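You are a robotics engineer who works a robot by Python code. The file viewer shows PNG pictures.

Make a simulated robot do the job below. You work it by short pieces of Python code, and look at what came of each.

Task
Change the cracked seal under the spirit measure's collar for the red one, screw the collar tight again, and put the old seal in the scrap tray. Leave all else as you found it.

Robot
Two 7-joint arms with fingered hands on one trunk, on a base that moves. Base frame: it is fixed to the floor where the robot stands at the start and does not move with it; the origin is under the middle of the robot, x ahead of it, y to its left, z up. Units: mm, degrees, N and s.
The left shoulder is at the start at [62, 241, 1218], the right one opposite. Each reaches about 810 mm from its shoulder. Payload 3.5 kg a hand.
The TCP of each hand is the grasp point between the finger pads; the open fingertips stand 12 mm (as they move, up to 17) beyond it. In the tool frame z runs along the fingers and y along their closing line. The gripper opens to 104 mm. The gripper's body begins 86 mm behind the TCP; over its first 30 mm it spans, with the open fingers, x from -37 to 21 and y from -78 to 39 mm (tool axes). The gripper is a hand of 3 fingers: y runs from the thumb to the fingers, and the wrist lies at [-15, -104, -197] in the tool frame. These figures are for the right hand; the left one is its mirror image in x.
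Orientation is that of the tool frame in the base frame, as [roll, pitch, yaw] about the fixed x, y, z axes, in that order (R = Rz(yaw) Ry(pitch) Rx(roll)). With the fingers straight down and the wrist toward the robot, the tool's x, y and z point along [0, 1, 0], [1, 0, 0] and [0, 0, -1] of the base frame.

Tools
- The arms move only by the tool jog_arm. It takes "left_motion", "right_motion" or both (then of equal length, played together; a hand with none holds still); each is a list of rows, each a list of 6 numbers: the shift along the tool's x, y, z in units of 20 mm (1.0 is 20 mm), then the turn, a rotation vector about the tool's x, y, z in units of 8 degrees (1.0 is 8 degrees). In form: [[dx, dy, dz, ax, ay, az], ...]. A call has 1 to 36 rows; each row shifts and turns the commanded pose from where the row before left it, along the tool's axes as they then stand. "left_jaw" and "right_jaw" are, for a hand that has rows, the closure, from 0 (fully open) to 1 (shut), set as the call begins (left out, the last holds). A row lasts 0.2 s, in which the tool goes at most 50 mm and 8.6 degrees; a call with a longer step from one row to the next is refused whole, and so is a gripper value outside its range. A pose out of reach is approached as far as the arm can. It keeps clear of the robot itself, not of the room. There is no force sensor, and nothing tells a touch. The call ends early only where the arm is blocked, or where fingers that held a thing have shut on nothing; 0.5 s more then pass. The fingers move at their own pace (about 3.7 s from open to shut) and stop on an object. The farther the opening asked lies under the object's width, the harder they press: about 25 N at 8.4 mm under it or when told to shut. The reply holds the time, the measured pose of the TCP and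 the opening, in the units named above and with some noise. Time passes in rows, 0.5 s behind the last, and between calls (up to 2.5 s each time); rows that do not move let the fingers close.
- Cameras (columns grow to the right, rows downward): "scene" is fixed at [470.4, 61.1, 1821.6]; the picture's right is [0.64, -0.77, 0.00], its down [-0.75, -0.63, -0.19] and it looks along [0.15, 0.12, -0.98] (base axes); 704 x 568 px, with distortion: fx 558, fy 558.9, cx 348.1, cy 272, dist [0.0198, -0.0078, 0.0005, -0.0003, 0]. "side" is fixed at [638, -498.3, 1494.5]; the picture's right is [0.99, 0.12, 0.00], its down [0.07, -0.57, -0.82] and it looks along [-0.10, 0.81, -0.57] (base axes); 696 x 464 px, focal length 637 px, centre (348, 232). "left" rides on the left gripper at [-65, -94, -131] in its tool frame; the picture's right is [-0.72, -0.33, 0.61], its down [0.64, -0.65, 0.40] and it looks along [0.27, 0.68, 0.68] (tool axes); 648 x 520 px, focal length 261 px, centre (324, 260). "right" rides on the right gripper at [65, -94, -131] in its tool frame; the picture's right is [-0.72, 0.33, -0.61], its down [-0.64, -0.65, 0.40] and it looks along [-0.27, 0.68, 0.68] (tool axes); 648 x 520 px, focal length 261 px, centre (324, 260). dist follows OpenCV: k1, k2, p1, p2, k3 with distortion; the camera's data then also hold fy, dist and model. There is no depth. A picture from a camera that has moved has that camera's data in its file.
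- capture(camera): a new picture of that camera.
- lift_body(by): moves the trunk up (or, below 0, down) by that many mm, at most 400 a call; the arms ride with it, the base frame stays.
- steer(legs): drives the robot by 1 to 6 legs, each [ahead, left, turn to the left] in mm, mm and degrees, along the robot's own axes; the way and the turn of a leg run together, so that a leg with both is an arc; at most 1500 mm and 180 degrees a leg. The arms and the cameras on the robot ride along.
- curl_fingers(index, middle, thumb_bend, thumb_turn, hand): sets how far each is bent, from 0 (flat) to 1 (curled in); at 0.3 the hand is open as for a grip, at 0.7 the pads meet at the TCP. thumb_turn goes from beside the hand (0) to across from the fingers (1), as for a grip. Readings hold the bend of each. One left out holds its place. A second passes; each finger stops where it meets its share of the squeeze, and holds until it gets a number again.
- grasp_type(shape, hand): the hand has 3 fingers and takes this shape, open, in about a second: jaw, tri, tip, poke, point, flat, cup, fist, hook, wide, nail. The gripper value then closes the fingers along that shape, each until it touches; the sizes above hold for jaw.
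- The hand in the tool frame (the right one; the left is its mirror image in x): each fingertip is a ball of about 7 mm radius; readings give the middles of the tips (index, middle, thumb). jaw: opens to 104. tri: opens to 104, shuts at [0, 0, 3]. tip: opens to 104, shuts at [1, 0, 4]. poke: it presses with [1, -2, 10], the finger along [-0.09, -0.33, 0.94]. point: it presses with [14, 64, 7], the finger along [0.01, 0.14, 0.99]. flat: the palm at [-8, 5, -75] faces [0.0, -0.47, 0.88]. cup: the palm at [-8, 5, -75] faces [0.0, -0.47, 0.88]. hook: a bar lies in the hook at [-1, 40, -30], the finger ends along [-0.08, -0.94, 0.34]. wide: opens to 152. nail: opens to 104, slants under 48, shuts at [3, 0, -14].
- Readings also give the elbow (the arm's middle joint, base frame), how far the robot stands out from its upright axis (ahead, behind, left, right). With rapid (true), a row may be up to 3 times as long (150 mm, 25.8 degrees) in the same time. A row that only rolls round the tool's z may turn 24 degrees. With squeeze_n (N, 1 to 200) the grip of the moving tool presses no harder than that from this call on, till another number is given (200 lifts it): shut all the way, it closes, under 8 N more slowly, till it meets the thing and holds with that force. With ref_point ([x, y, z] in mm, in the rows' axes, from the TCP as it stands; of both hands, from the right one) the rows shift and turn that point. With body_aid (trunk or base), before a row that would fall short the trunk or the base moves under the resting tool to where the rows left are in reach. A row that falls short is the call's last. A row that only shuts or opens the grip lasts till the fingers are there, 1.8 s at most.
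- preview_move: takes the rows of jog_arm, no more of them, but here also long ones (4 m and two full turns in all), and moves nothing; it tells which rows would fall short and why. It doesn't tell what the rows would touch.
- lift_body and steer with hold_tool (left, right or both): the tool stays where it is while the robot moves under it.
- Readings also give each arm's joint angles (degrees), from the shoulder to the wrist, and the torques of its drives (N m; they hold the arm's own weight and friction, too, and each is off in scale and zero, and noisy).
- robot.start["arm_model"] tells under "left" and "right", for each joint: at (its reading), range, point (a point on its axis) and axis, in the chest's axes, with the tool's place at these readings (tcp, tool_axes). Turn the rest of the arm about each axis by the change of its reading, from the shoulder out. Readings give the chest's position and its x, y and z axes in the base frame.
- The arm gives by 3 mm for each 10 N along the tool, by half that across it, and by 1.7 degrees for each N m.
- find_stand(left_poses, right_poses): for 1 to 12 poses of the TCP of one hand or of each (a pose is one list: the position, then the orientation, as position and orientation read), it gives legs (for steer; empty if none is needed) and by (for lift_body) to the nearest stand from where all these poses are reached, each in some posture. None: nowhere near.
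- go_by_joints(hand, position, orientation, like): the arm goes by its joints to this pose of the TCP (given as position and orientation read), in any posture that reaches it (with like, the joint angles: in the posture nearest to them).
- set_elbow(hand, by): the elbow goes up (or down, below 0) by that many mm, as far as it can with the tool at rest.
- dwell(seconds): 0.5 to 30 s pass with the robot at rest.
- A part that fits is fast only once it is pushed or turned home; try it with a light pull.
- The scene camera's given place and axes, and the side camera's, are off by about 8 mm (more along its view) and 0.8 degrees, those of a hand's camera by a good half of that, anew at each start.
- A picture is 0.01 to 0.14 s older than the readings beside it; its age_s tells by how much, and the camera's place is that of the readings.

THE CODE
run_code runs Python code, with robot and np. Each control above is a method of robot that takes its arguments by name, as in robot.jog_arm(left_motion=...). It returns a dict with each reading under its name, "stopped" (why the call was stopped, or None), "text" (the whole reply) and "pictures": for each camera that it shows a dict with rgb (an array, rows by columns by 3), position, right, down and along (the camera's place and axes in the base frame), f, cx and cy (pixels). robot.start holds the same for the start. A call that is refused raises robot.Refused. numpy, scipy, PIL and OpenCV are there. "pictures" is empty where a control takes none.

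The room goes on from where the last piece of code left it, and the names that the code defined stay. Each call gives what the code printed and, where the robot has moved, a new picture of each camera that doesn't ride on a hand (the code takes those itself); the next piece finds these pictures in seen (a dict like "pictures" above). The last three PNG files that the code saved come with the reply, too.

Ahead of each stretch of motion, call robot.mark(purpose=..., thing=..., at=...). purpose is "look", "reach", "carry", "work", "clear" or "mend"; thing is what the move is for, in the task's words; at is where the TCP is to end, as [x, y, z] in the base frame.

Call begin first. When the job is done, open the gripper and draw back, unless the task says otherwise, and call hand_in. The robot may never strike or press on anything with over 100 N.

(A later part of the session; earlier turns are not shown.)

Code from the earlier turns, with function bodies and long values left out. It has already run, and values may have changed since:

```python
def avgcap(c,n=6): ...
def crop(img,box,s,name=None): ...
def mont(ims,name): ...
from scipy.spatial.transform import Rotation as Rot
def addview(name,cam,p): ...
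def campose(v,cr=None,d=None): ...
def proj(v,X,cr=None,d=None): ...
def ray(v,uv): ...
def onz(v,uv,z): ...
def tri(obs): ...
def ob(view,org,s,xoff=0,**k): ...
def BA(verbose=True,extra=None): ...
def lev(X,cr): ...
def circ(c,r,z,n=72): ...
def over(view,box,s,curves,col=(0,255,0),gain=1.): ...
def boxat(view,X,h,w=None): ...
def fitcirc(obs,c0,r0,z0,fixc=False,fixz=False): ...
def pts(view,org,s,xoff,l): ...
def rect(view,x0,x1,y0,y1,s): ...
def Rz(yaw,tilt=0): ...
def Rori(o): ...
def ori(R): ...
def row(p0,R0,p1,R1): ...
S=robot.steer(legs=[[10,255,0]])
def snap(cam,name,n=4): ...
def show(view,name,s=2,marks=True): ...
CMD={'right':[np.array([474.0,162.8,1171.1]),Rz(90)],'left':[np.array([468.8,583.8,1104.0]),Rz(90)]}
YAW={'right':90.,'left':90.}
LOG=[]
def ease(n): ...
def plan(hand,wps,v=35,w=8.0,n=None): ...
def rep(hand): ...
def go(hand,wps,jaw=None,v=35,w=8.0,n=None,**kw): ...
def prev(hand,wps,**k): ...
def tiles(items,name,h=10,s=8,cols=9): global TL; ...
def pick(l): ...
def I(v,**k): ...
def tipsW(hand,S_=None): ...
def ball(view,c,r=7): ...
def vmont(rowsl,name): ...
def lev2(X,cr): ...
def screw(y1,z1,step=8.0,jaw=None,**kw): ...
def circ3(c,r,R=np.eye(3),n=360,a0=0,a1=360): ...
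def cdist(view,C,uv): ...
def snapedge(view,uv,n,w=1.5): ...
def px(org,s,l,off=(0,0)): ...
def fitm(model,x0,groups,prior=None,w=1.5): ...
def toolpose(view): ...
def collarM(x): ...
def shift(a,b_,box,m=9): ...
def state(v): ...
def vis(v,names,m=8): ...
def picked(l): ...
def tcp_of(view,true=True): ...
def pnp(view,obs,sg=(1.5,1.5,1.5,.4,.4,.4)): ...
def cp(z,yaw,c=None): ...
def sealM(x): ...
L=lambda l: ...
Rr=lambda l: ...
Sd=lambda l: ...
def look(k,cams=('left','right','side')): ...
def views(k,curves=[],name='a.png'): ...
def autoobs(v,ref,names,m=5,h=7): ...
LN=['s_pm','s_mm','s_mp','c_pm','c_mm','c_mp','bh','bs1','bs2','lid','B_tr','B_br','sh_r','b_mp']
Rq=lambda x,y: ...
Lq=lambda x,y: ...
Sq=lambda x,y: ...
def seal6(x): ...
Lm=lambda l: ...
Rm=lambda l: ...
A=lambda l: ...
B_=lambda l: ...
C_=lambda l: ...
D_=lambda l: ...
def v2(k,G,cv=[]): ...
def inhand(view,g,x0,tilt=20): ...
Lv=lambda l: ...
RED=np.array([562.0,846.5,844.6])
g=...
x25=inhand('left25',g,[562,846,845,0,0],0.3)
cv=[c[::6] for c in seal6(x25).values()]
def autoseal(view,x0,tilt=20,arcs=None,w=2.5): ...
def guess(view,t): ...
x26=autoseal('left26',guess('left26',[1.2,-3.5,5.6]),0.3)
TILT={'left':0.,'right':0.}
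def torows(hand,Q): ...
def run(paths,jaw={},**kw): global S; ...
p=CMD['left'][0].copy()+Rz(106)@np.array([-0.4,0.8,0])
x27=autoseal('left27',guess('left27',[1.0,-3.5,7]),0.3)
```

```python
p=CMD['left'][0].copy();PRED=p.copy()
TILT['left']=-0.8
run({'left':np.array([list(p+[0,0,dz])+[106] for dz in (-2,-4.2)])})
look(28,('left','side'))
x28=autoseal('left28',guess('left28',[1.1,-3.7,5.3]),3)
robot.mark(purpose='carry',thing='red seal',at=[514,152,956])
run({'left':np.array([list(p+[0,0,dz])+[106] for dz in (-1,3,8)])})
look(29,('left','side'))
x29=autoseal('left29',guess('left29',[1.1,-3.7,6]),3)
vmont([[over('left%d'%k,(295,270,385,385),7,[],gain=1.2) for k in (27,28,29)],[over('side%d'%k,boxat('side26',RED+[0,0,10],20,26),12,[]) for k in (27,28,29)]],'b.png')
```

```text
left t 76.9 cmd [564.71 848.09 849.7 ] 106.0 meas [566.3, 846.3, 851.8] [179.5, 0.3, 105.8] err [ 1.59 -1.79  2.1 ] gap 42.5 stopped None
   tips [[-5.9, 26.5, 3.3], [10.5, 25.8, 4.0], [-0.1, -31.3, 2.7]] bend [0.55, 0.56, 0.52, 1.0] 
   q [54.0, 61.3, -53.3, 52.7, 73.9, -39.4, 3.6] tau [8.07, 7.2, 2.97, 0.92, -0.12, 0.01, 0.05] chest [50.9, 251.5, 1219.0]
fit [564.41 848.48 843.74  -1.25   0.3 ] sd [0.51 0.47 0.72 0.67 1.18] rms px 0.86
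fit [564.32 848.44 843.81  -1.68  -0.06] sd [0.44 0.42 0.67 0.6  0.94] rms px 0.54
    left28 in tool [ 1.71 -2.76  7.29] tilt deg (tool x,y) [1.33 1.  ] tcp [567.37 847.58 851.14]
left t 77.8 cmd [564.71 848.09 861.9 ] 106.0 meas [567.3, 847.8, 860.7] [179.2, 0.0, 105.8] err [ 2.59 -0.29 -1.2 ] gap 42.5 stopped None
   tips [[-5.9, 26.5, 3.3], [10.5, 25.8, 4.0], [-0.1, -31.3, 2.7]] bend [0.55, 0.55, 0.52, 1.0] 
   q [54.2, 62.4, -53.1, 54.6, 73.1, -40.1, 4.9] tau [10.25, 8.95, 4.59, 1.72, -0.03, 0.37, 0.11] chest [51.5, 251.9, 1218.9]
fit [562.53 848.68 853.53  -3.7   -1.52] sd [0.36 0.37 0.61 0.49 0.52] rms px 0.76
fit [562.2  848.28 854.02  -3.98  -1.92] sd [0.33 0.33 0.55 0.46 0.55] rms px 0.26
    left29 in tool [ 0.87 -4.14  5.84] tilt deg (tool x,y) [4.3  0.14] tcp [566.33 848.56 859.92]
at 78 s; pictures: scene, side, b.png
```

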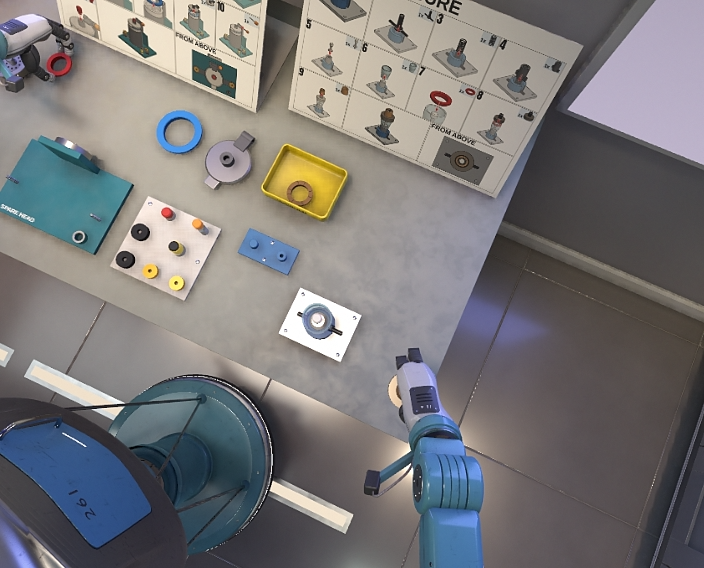

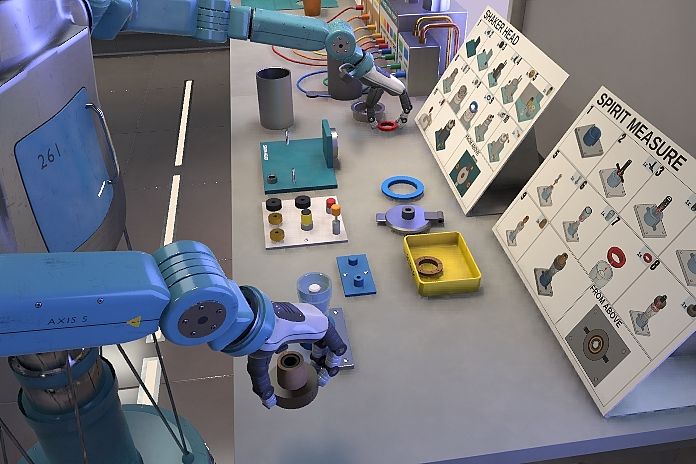

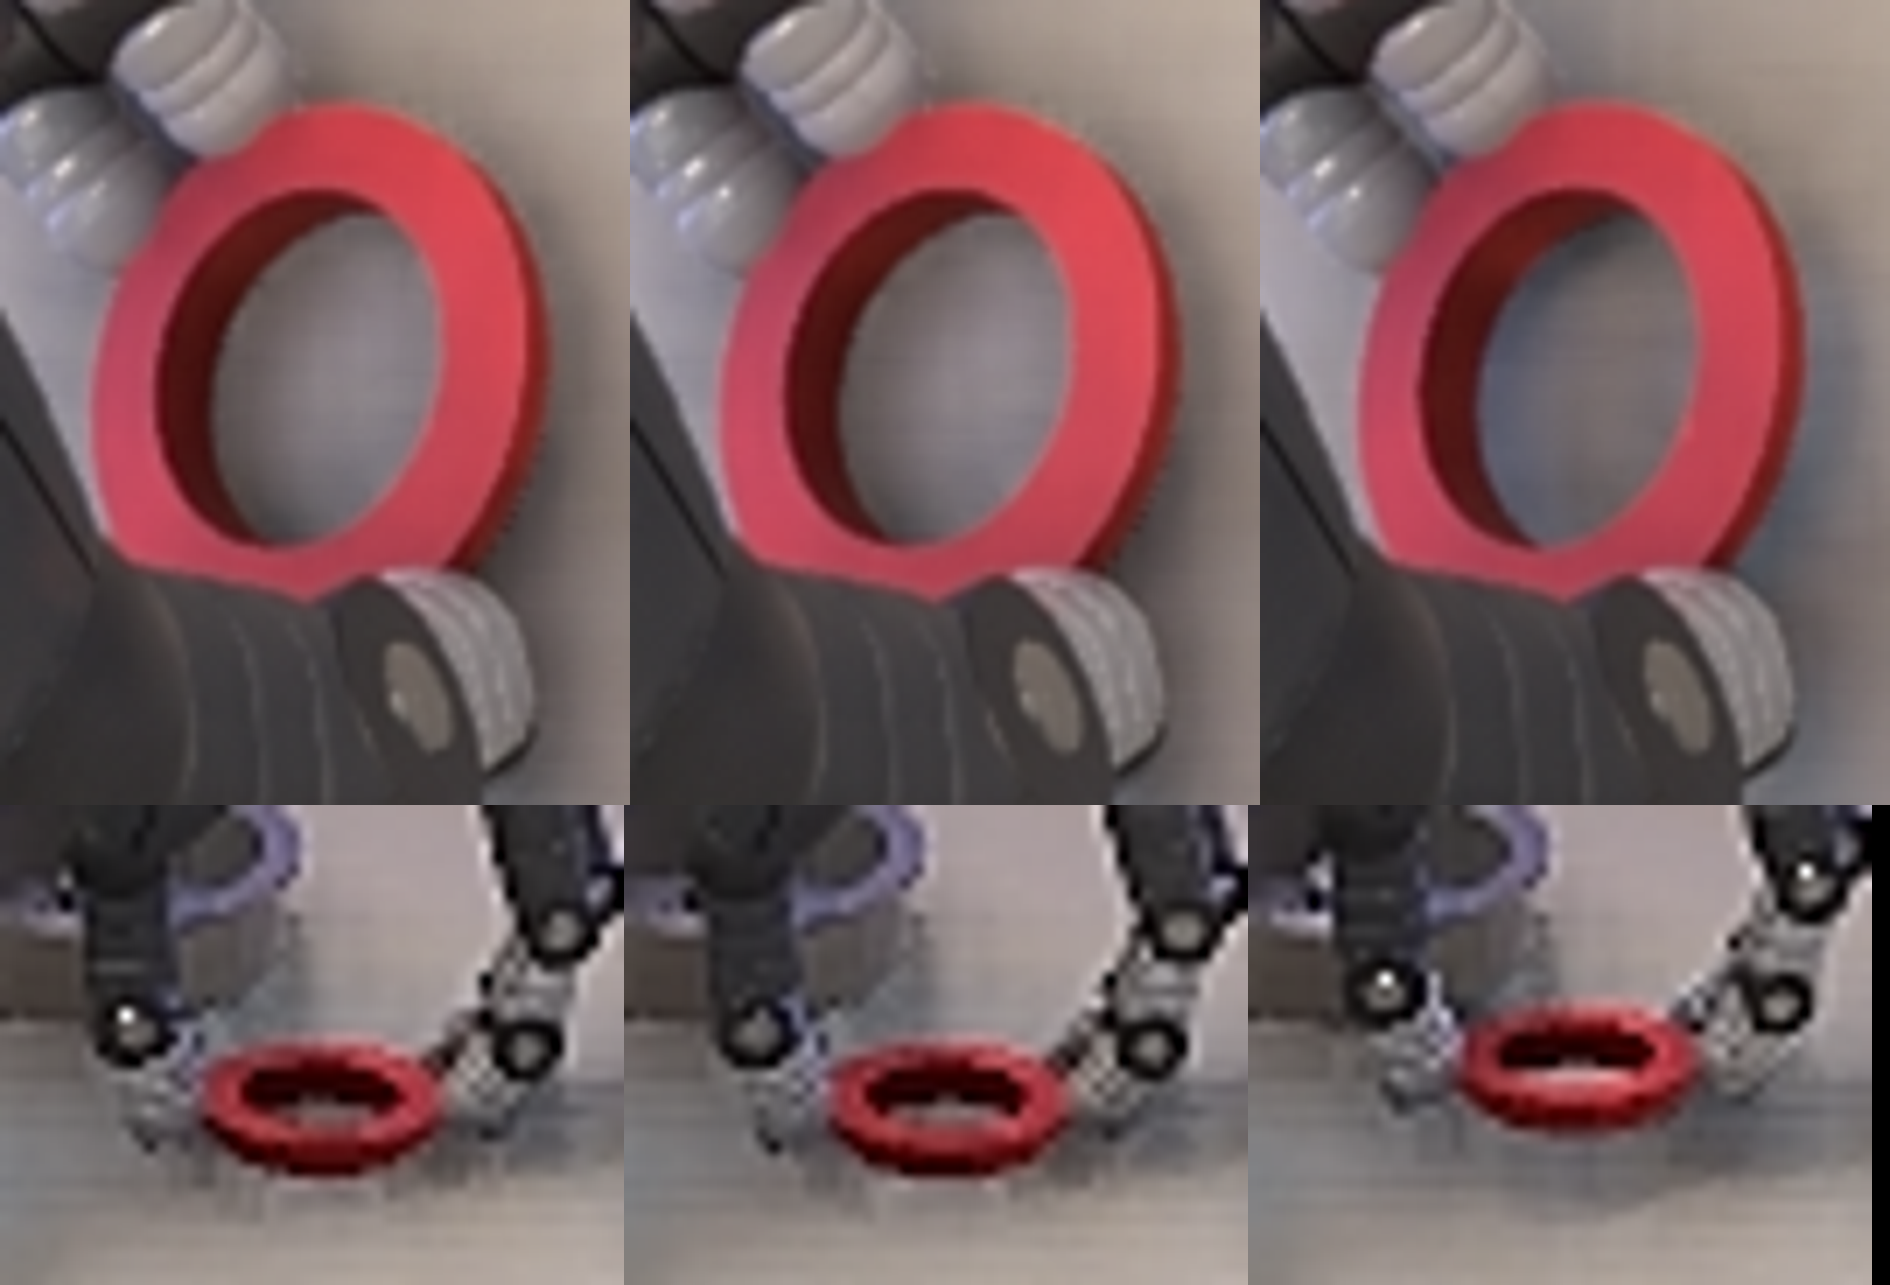

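```python
p=CMD['left'][0].copy()
go('left',[list(p+[14,-55,0])+[103]],v=24)
look(30,('left','side'))
ARC={'out':list(range(-10,55,8))+list(range(118,150,8)),'outb':list(range(170,232,8)),'in':list(range(-40,130,10))+list(range(160,260,10)),'inb':list(range(-10,110,12))}
for k in (27,28,29,30):
    x30=autoseal('left%d'%k,guess('left%d'%k,[1.0,-3.8,6.2]),10,ARC)
vmont([[over('left%d'%k,(295,270,385,385),7,[],gain=1.2) for k in (28,29,30)],[over('side30',boxat('side30',x30[:3],20,26),12,[c[::6] for c in seal6(x30).values()])]],'b.png')
```

```text
left t 79.1 cmd [578.71 793.09 861.9 ] 103.0 meas [580.6, 791.6, 860.6] [179.5, 0.1, 102.8] err [ 1.89 -1.49 -1.3 ] gap 42.0 stopped None
   tips [[-5.9, 26.5, 3.3], [10.5, 25.8, 4.0], [-0.1, -31.3, 2.7]] bend [0.55, 0.55, 0.52, 1.0] 
   q [55.9, 62.3, -57.8, 63.9, 66.3, -41.2, 16.0] tau [10.6, 7.56, 4.98, 1.79, -0.22, 0.38, 0.19] chest [51.4, 252.0, 1218.9]
fit [563.44 846.62 846.25  -2.7   -0.  ] sd [0.3  0.32 0.55 0.4  0.45] rms px 0.65
fit [563.23 846.29 846.6   -2.61  -0.06] sd [0.28 0.28 0.48 0.37 0.42] rms px 0.25
    left27 in tool [ 0.57 -4.71  5.11] tilt deg (tool x,y) [2.49 0.56] tcp [567.92 847.03 851.7 ]
fit [563.56 847.62 844.99  -2.08   0.03] sd [0.12 0.01 0.13 0.37 0.64] rms px 0.7
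fit [563.24 847.28 845.37  -2.04  -0.42] sd [0.27 0.28 0.48 0.37 0.43] rms px 0.29
    left28 in tool [ 0.88 -4.1   5.72] tilt deg (tool x,y) [1.76 0.75] tcp [567.37 847.58 851.14]
fit [561.69 847.76 854.95  -4.52  -1.08] sd [0.38 0.36 0.61 0.4  0.5 ] rms px 0.77
fit [561.91 847.9  854.64  -4.44  -1.11] sd [0.3  0.29 0.48 0.36 0.45] rms px 0.25
    left29 in tool [ 0.58 -4.51  5.21] tilt deg (tool x,y) [4.52 1.04] tcp [566.33 848.56 859.92]
fit [577.04 793.54 854.84  -4.7   -0.53] sd [0.39 0.33 0.6  0.4  0.47] rms px 0.78
fit [577.26 793.68 854.51  -4.64  -0.61] sd [0.31 0.27 0.47 0.36 0.44] rms px 0.25
    left30 in tool [ 0.61 -4.47  5.25] tilt deg (tool x,y) [4.56 1.05] tcp [581.7  794.08 859.81]
at 79 s; pictures: scene, side, b.png
```

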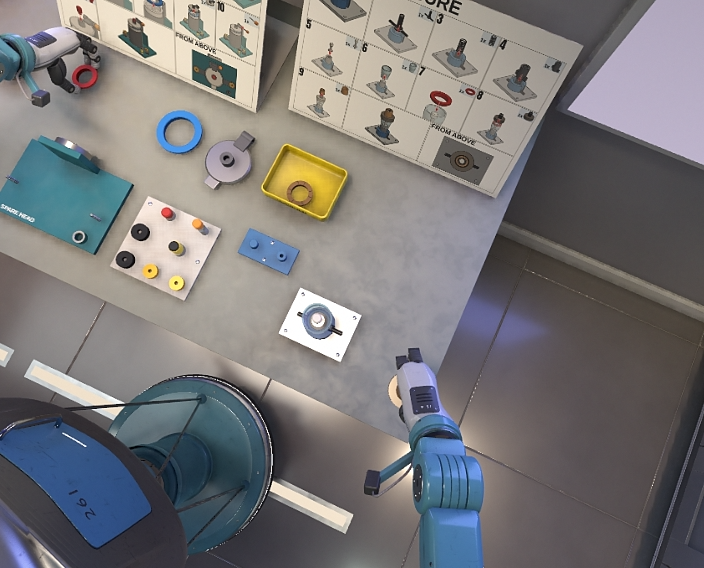

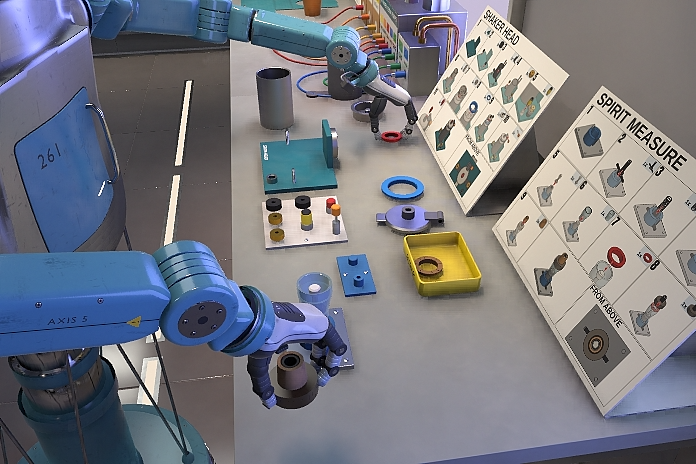

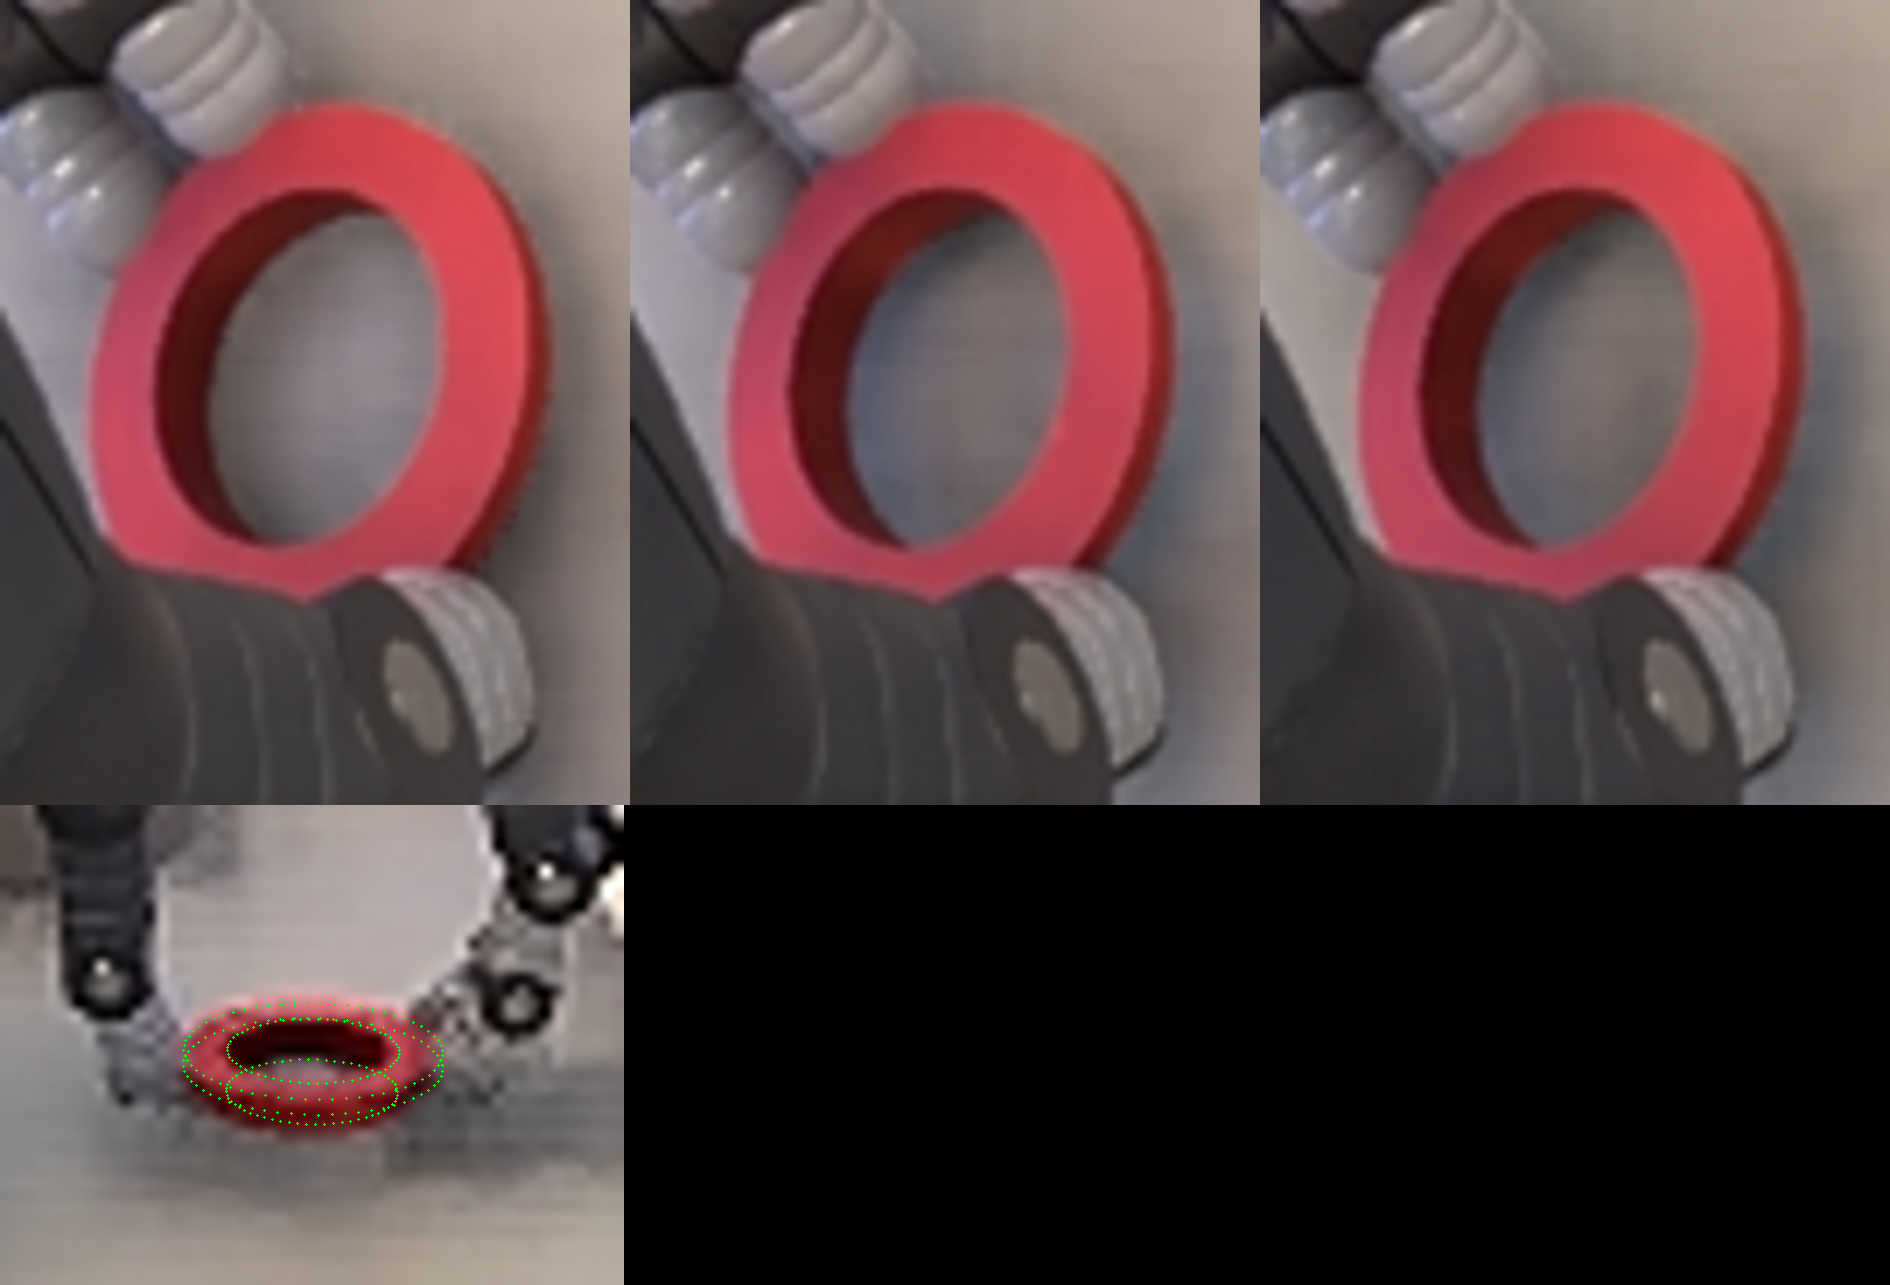

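```python
def Rz(yaw,tilt=0):
    t=np.r_[tilt,0,0][:3] if np.ndim(tilt)==0 else np.r_[tilt,0]
    return Rot.from_euler('xyz',[180,0,yaw],degrees=True).as_matrix()@Rot.from_rotvec(np.radians(t)).as_matrix()
TILT['left']=np.array([-0.7,2.2])
wps=[(603,680,900,98),(600,430,965,84),(528,190,992,71),(513.3,151.5,985,70),(513.3,151.5,969,70)]
prev('left',wps,v=32)
go('left',wps,v=32)
look(31)
x31=autoseal('left31',guess('left31',[1.0,-3.8,6.2]),10,ARC)
views(31)
```

```text
every row is in reach
left fingertips at the last pose, as now bent (base frame): [[536.0, 137.0, 965.0], [541.0, 153.0, 966.0], [484.0, 162.0, 966.0]]
left t 84.3 cmd [513.3 151.5 969. ] 70.0 meas [514.0, 149.5, 968.8] [179.2, -2.0, 70.0] err [ 0.7 -2.  -0.2] gap 42.0 stopped None
   tips [[-5.9, 26.5, 3.3], [10.5, 25.8, 4.0], [-0.1, -31.3, 2.7]] bend [0.55, 0.55, 0.52, 1.0] 
   q [74.6, -0.2, -74.6, 88.1, 32.8, -86.2, 58.8] tau [12.35, -0.77, 5.26, 2.95, -0.61, 0.23, 0.14] chest [51.6, 251.9, 1218.6]
fit [512.04 151.99 962.32  -1.7    0.5 ] sd [0.41 0.12 0.5  0.43 0.33] rms px 0.56
fit [512.24 152.04 962.05  -1.86   0.32] sd [0.39 0.11 0.48 0.41 0.33] rms px 0.23
    left31 in tool [ 0.79 -4.09  5.94] tilt deg (tool x,y) [3.81 0.53] tcp [515.67 149.74 968.03]
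at 84 s; pictures: scene, side, a.png
```

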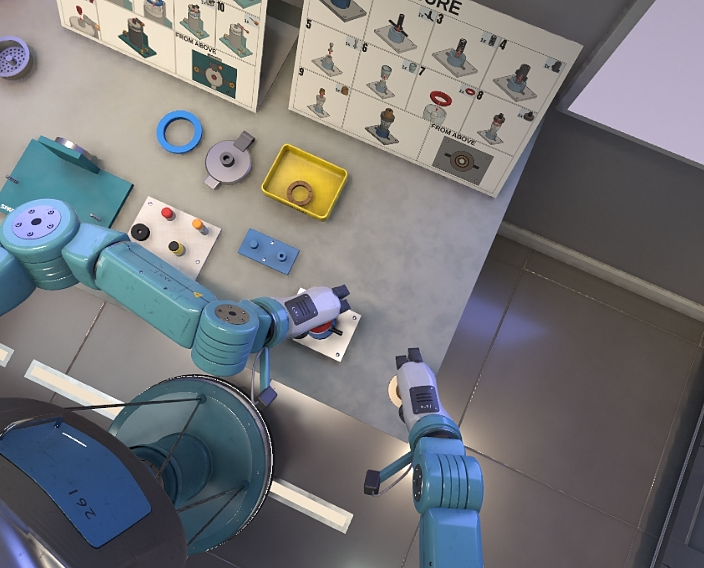

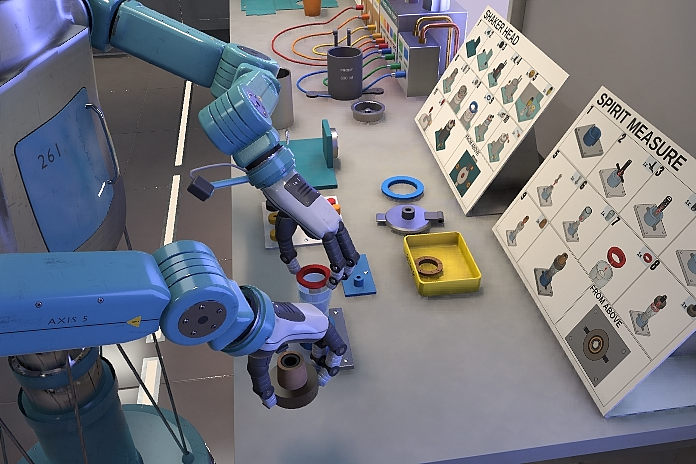

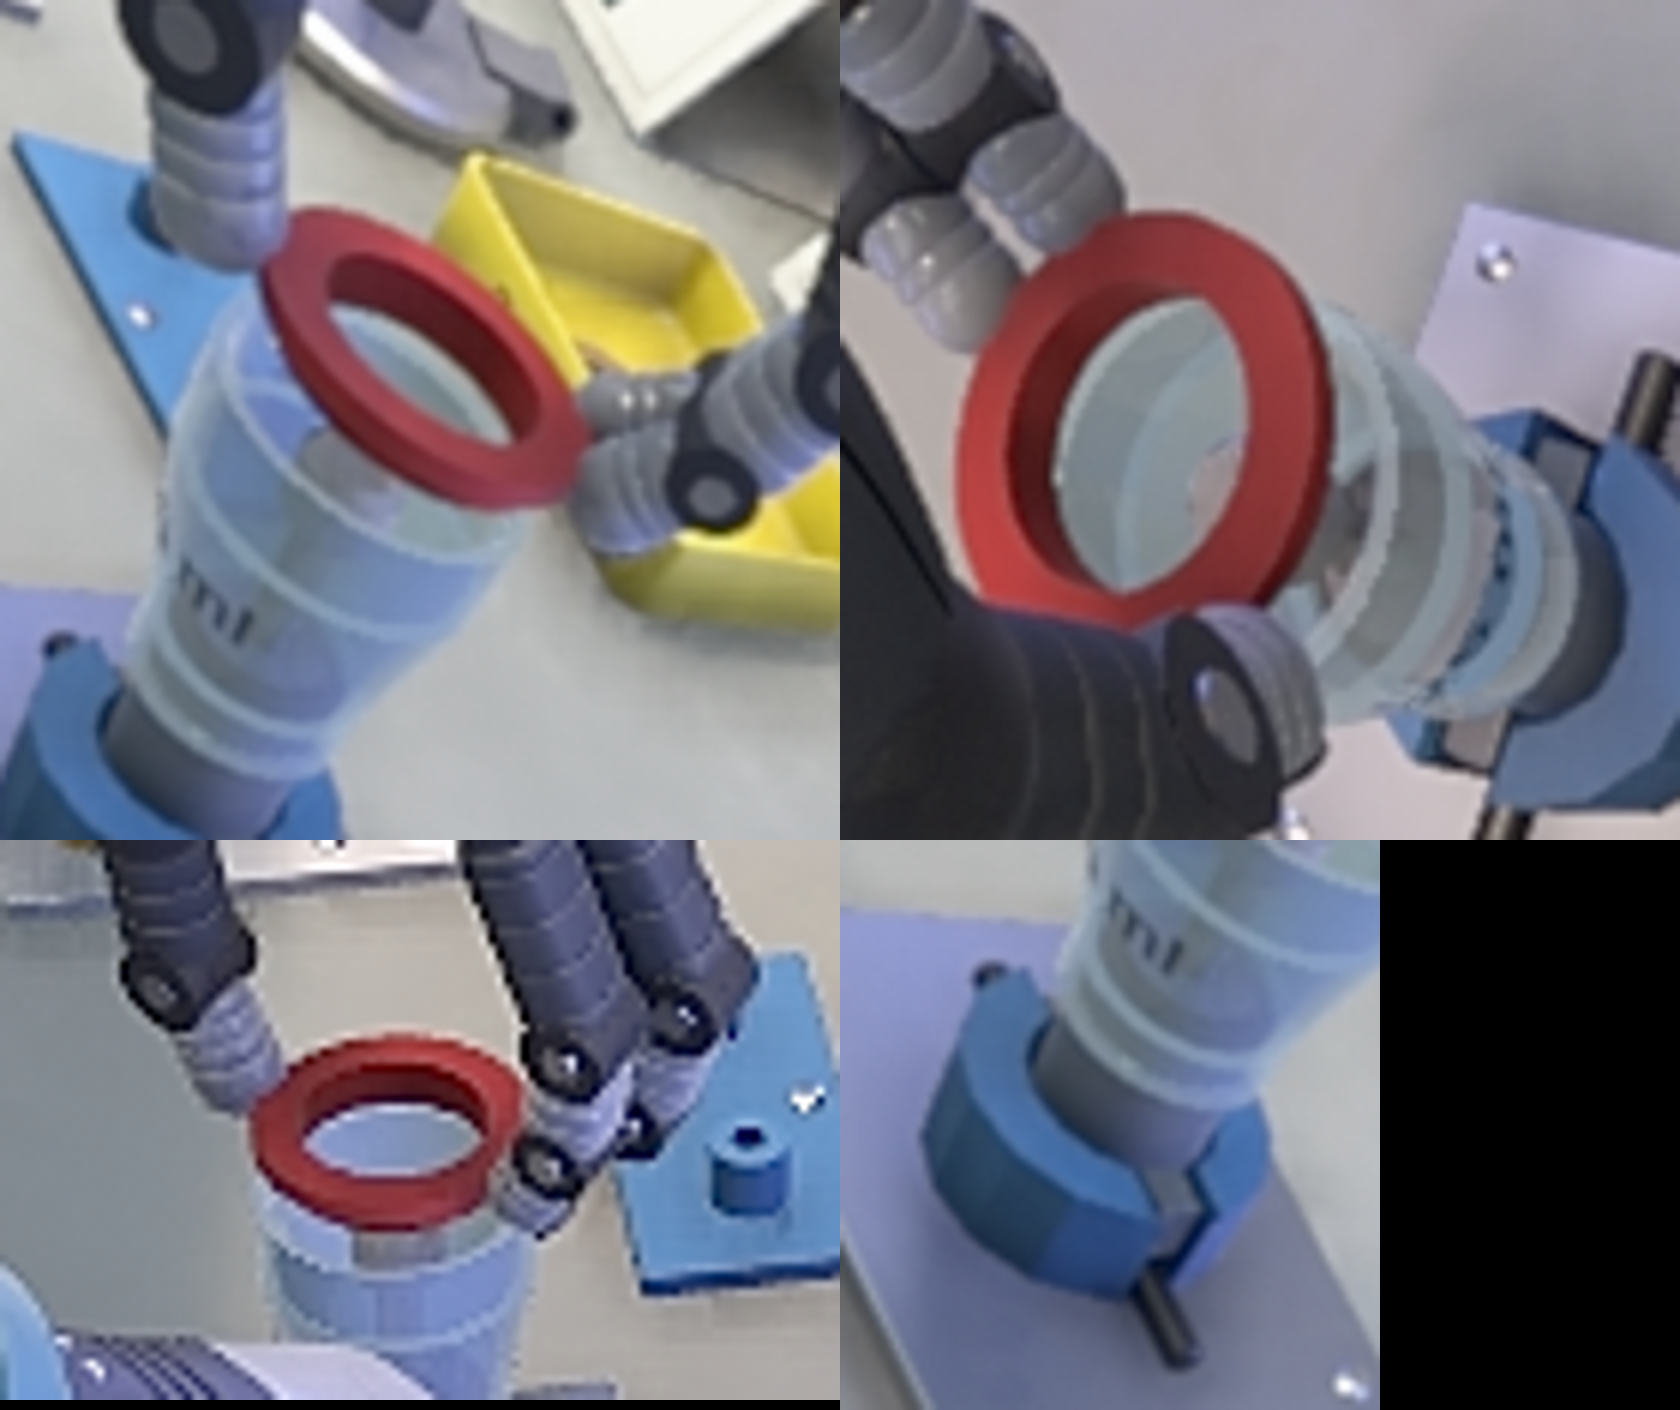

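```python
RN=['s_pm','s_mm','s_mp','c_pm','c_mm','c_mp','bs1','ws','lid','sh_r','r7','B_tr']
def loc(k):
    k=str(k)
    ob_=autoobs('left'+k,'left17',LN);pnp('left'+k,ob_)
    ob_=autoobs('right'+k,'right16',RN);pnp('right'+k,ob_)
loc(31)
Sm=lambda l:px((265,240),8,l,(0,840))
g=[('left31','out',Lm([(954,480),(970,385),(1165,211),(1250,240),(962,560)])),('left31','outb',Lm([(1334,420),(1318,510),(1285,578),(1322,330)])),('left31','in',Lm([(1006,455),(1050,340),(1155,280),(1232,330),(1249,430),(1200,550),(1120,594),(1032,550)])),
('right31','out',Rm([(325,206),(420,238),(510,305),(570,385)])),('right31','outb',Rm([(500,507),(420,480),(330,418),(277,345)])),('right31','in',Rm([(326,285),(362,250),(440,282),(515,350),(541,420),(500,447),(420,415),(350,345)])),
('side31','out',Sm([(395,1034),(320,1052),(470,1048),(250,1130)])),('side31','in',Sm([(301,1125),(488,1118),(395,1063),(395,1178)]))]
x31=fitm(seal6,[511,152,962,0,0],g)
def rimM(x): return {'o':circ3(x[:3],x[3]),'i':circ3(x[:3],x[4])}
g=[('left31','i',Lm([(1376,450),(1362,530),(1330,590),(1362,370)])),('left31','o',Lm([(1398,450),(1383,540),(1345,610),(1383,360)])),
('right31','i',Rm([(235,370),(280,445),(350,505),(440,545),(480,543)])),('right31','o',Rm([(218,365),(262,450),(335,512),(430,558),(480,561)]))]
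xr=fitm(rimM,[510.8,153,947.2,24,21.8],g,prior=[5,5,.3,.3,1],w=1)
print('foot',shift('right17','right31',(205,160,240,180),5),'plate',shift('right17','right31',(180,210,270,245),3))
views(31,[c[::6] for c in seal6(x31).values()]+[c[::6] for c in rimM(xr).values()])
```

```text
left31 true [515.33 148.71 967.81] true-read [-0.34 -1.03 -0.21] rot [ 0.05  0.05 -0.06] rms 0.23
right31 true [517.44 -22.1  949.93] true-read [-1.39  0.67 -0.32] rot [-0.08 -0.01  0.  ] rms 0.13
fit [511.64 151.09 961.94  -1.27   0.45] sd [0.14 0.1  0.17 0.41 0.32] rms px 0.57
fit [510.18 151.38 946.97  23.05  20.53] sd [0.26 0.33 0.22 0.37 0.37] rms px 0.57
foot (array([0.  , 0.33]), 1.0) plate (array([0.  , 0.17]), 0.99)
at 84 s; pictures: a.png
```

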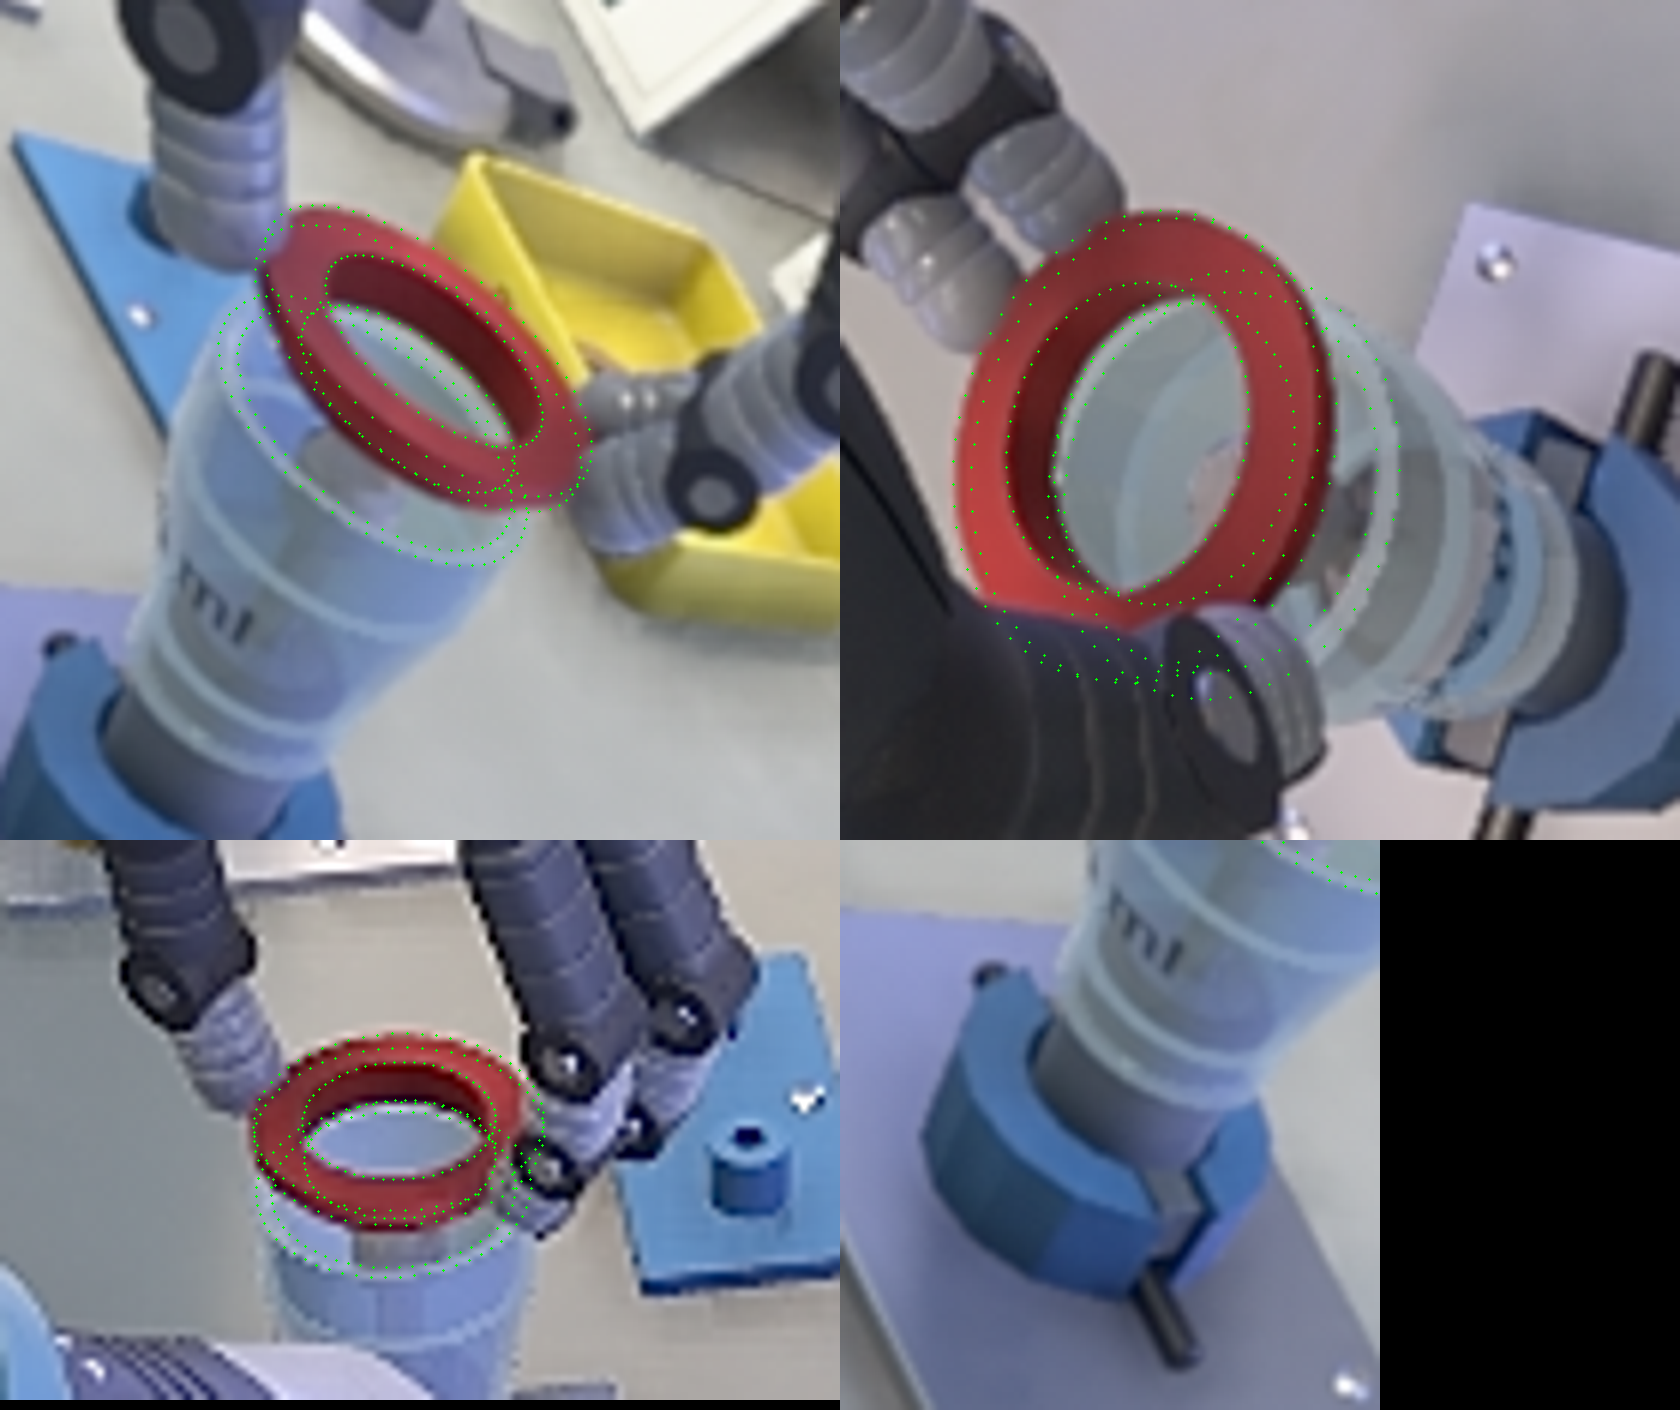

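```python
p=CMD['left'][0]+[-0.7,1.6,0]
run({'left':np.array([list(p+[0,0,dz])+[70] for dz in (-2,-4.5,-6.5,-8.5,-10.5,-12.4)])})
look(32);loc(32)
def multi(k,x0,cams=('left','right','side')):
    x=np.array(x0,float)
    for ww in(2.5,1.2):
        M=seal6(x);g=[]
        A_={'left':{'out':list(range(15,80,8))+list(range(-75,-48,8)),'in':list(range(-55,110,12))+list(range(-190,-90,12))},
            'right':{'out':list(range(20,130,10)),'outb':list(range(190,300,10)),'in':list(range(0,360,15))},
            'side':{'out':list(range(50,130,12)),'outb':list(range(200,300,12)),'in':list(range(0,360,24))}}
        for c in cams:
            for key,aa in A_[c].items(): g.append((c+str(k),key,proj(c+str(k),M[key][np.array(aa)%360])))
        x=fitm(seal6,x,g,w=ww)
    return x
x32=multi(32,[510.9,152.7,950.3,0,0])
print('foot',shift('right17','right32',(205,160,240,180),5))
views(32)
```

```text
left t 85.7 cmd [512.6 153.1 956.6] 70.0 meas [512.7, 152.9, 956.7] [179.3, -1.9, 70.1] err [ 0.1 -0.2  0.1] gap 42.0 stopped None
   tips [[-5.9, 26.5, 3.3], [10.5, 25.8, 4.0], [-0.1, -31.3, 2.7]] bend [0.55, 0.55, 0.52, 1.0] 
   q [73.3, 0.4, -75.3, 88.4, 31.8, -85.2, 59.2] tau [11.93, -1.13, 4.44, 2.63, -0.57, 0.22, 0.16] chest [51.5, 252.0, 1218.6]
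left32 true [513.71 150.89 956.2 ] true-read [ 0.59 -1.34 -0.3 ] rot [ 0.05  0.11 -0.1 ] rms 0.1
right32 true [517.39 -22.28 949.53] true-read [-1.44  0.6  -0.62] rot [-0.02 -0.02 -0.02] rms 0.07
fit [510.28 153.22 950.31  -0.88  -0.17] sd [0.1  0.09 0.09 0.17 0.23] rms px 0.59
fit [510.17 153.14 950.39  -0.94  -0.13] sd [0.09 0.08 0.09 0.18 0.21] rms px 0.31
foot (array([-0.17,  0.  ]), 1.0)
at 86 s; pictures: scene, side, a.png
```

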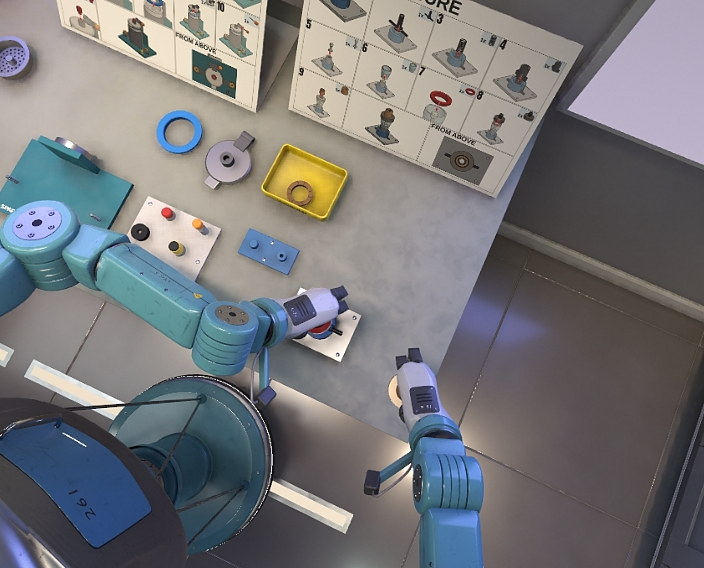

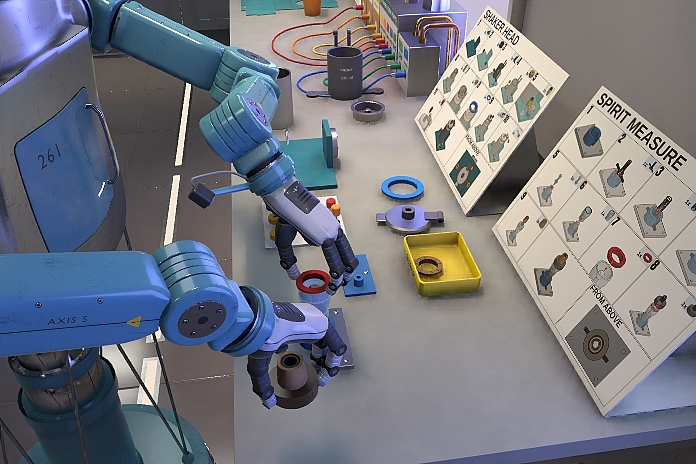

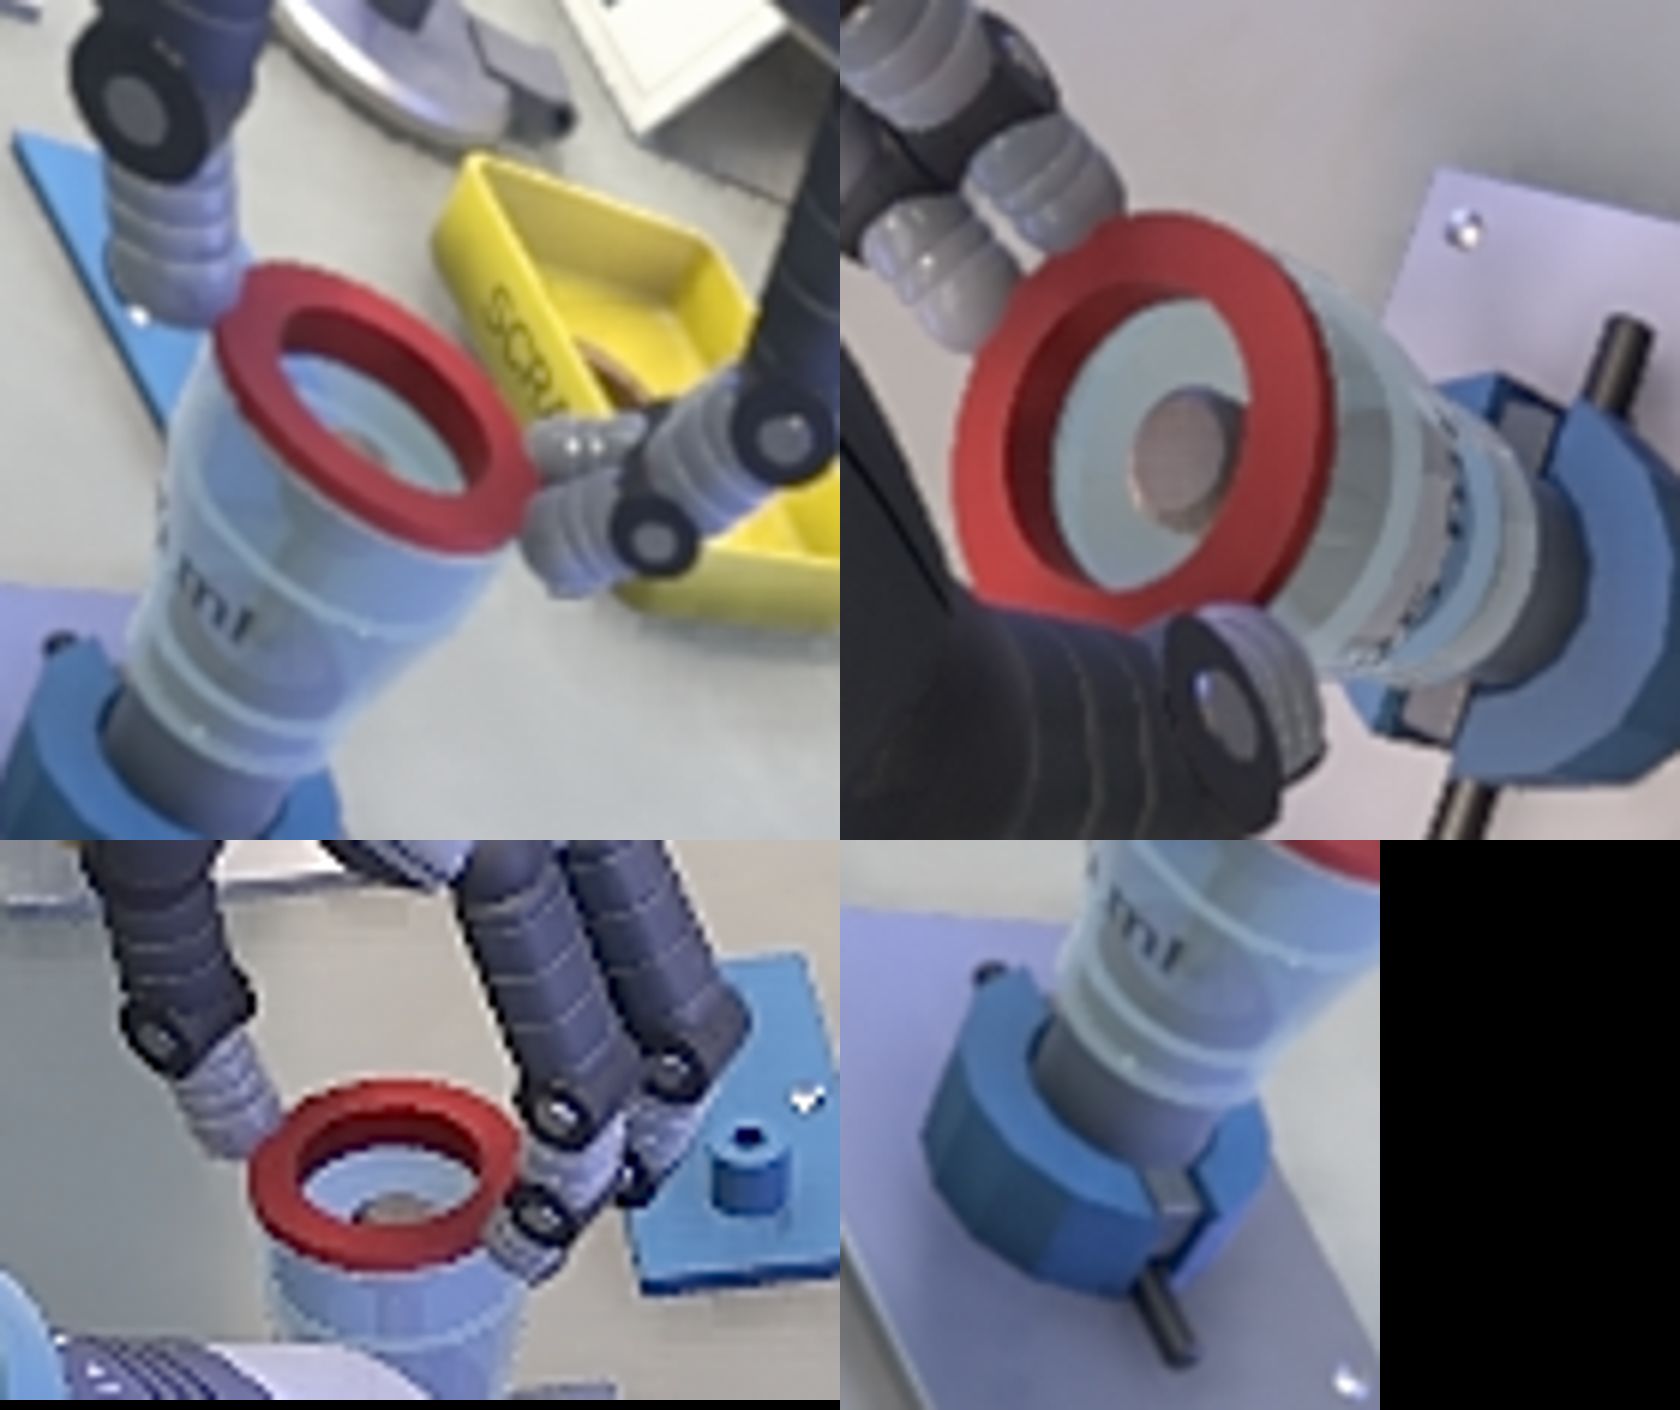

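```python
p=CMD['left'][0].copy()
robot.mark(purpose='work',thing='red seal',at=[513,153,955])
run({'left':np.array([list(p+[0.3,0,-1.3])+[70]])})
robot.mark(purpose='clear',thing='red seal',at=[480,500,1070])
p=CMD['left'][0].copy()
run({'left':np.array([list(p+[0,0,dz])+[70] for dz in (0,0,0,0,5,18,35,45)])},{'left':0.3},squeeze_n=200)
look(33);loc(33)
x33=multi(33,[510.7,153,950.2,0,0]);x16=multi(16,[510.7,153,950.2,0,0])
print('foot',shift('right17','right33',(205,160,240,180),5))
views(33)
```

```text
left t 86.4 cmd [512.9 153.1 955.3] 70.0 meas [512.5, 152.5, 955.8] [179.2, -1.9, 70.1] err [-0.4 -0.6  0.5] gap 42.0 stopped None
   tips [[-5.9, 26.5, 3.3], [10.5, 25.8, 4.0], [-0.1, -31.3, 2.7]] bend [0.55, 0.55, 0.52, 1.0] 
   q [73.3, 0.4, -75.4, 88.4, 31.6, -85.1, 59.2] tau [11.38, -1.39, 4.27, 2.3, -0.45, 0.13, 0.11] chest [51.4, 251.9, 1218.7]
left t 89.5 cmd [ 512.9  153.1 1000.3] 70.0 meas [513.6, 153.3, 1001.4] [179.3, -1.9, 70.1] err [0.7 0.2 1.1] gap 70.8 stopped None
   tips [[-5.8, 42.8, 3.5], [11.0, 43.9, 4.1], [0.2, -44.0, 3.0]] bend [0.42, 0.42, 0.44, 0.99] 
   q [77.0, -0.3, -71.5, 89.9, 35.1, -90.0, 57.7] tau [13.42, -1.5, 5.17, 2.27, -0.59, 0.15, 0.15] chest [51.5, 252.0, 1218.6]
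left33 true [ 513.32  151.83 1000.25] true-read [-0.38 -1.81 -0.03] rot [-0.08 -0.03 -0.12] rms 0.1
right33 true [517.37 -22.38 949.83] true-read [-1.44  0.41 -0.29] rot [-0.05  0.01 -0.01] rms 0.07
fit [510.04 152.94 950.25  -0.1   -0.05] sd [0.08 0.08 0.08 0.18 0.26] rms px 0.42
fit [510.03 152.92 950.27  -0.08  -0.01] sd [0.08 0.08 0.08 0.18 0.26] rms px 0.27
fit [510.9  153.   950.21   0.07   0.29] sd [0.08 0.08 0.08 0.19 0.25] rms px 0.46
fit [510.89 153.02 950.18   0.03   0.33] sd [0.08 0.07 0.08 0.19 0.24] rms px 0.29
foot (array([0., 0.]), 1.0)
at 90 s; pictures: scene, side, a.png
```

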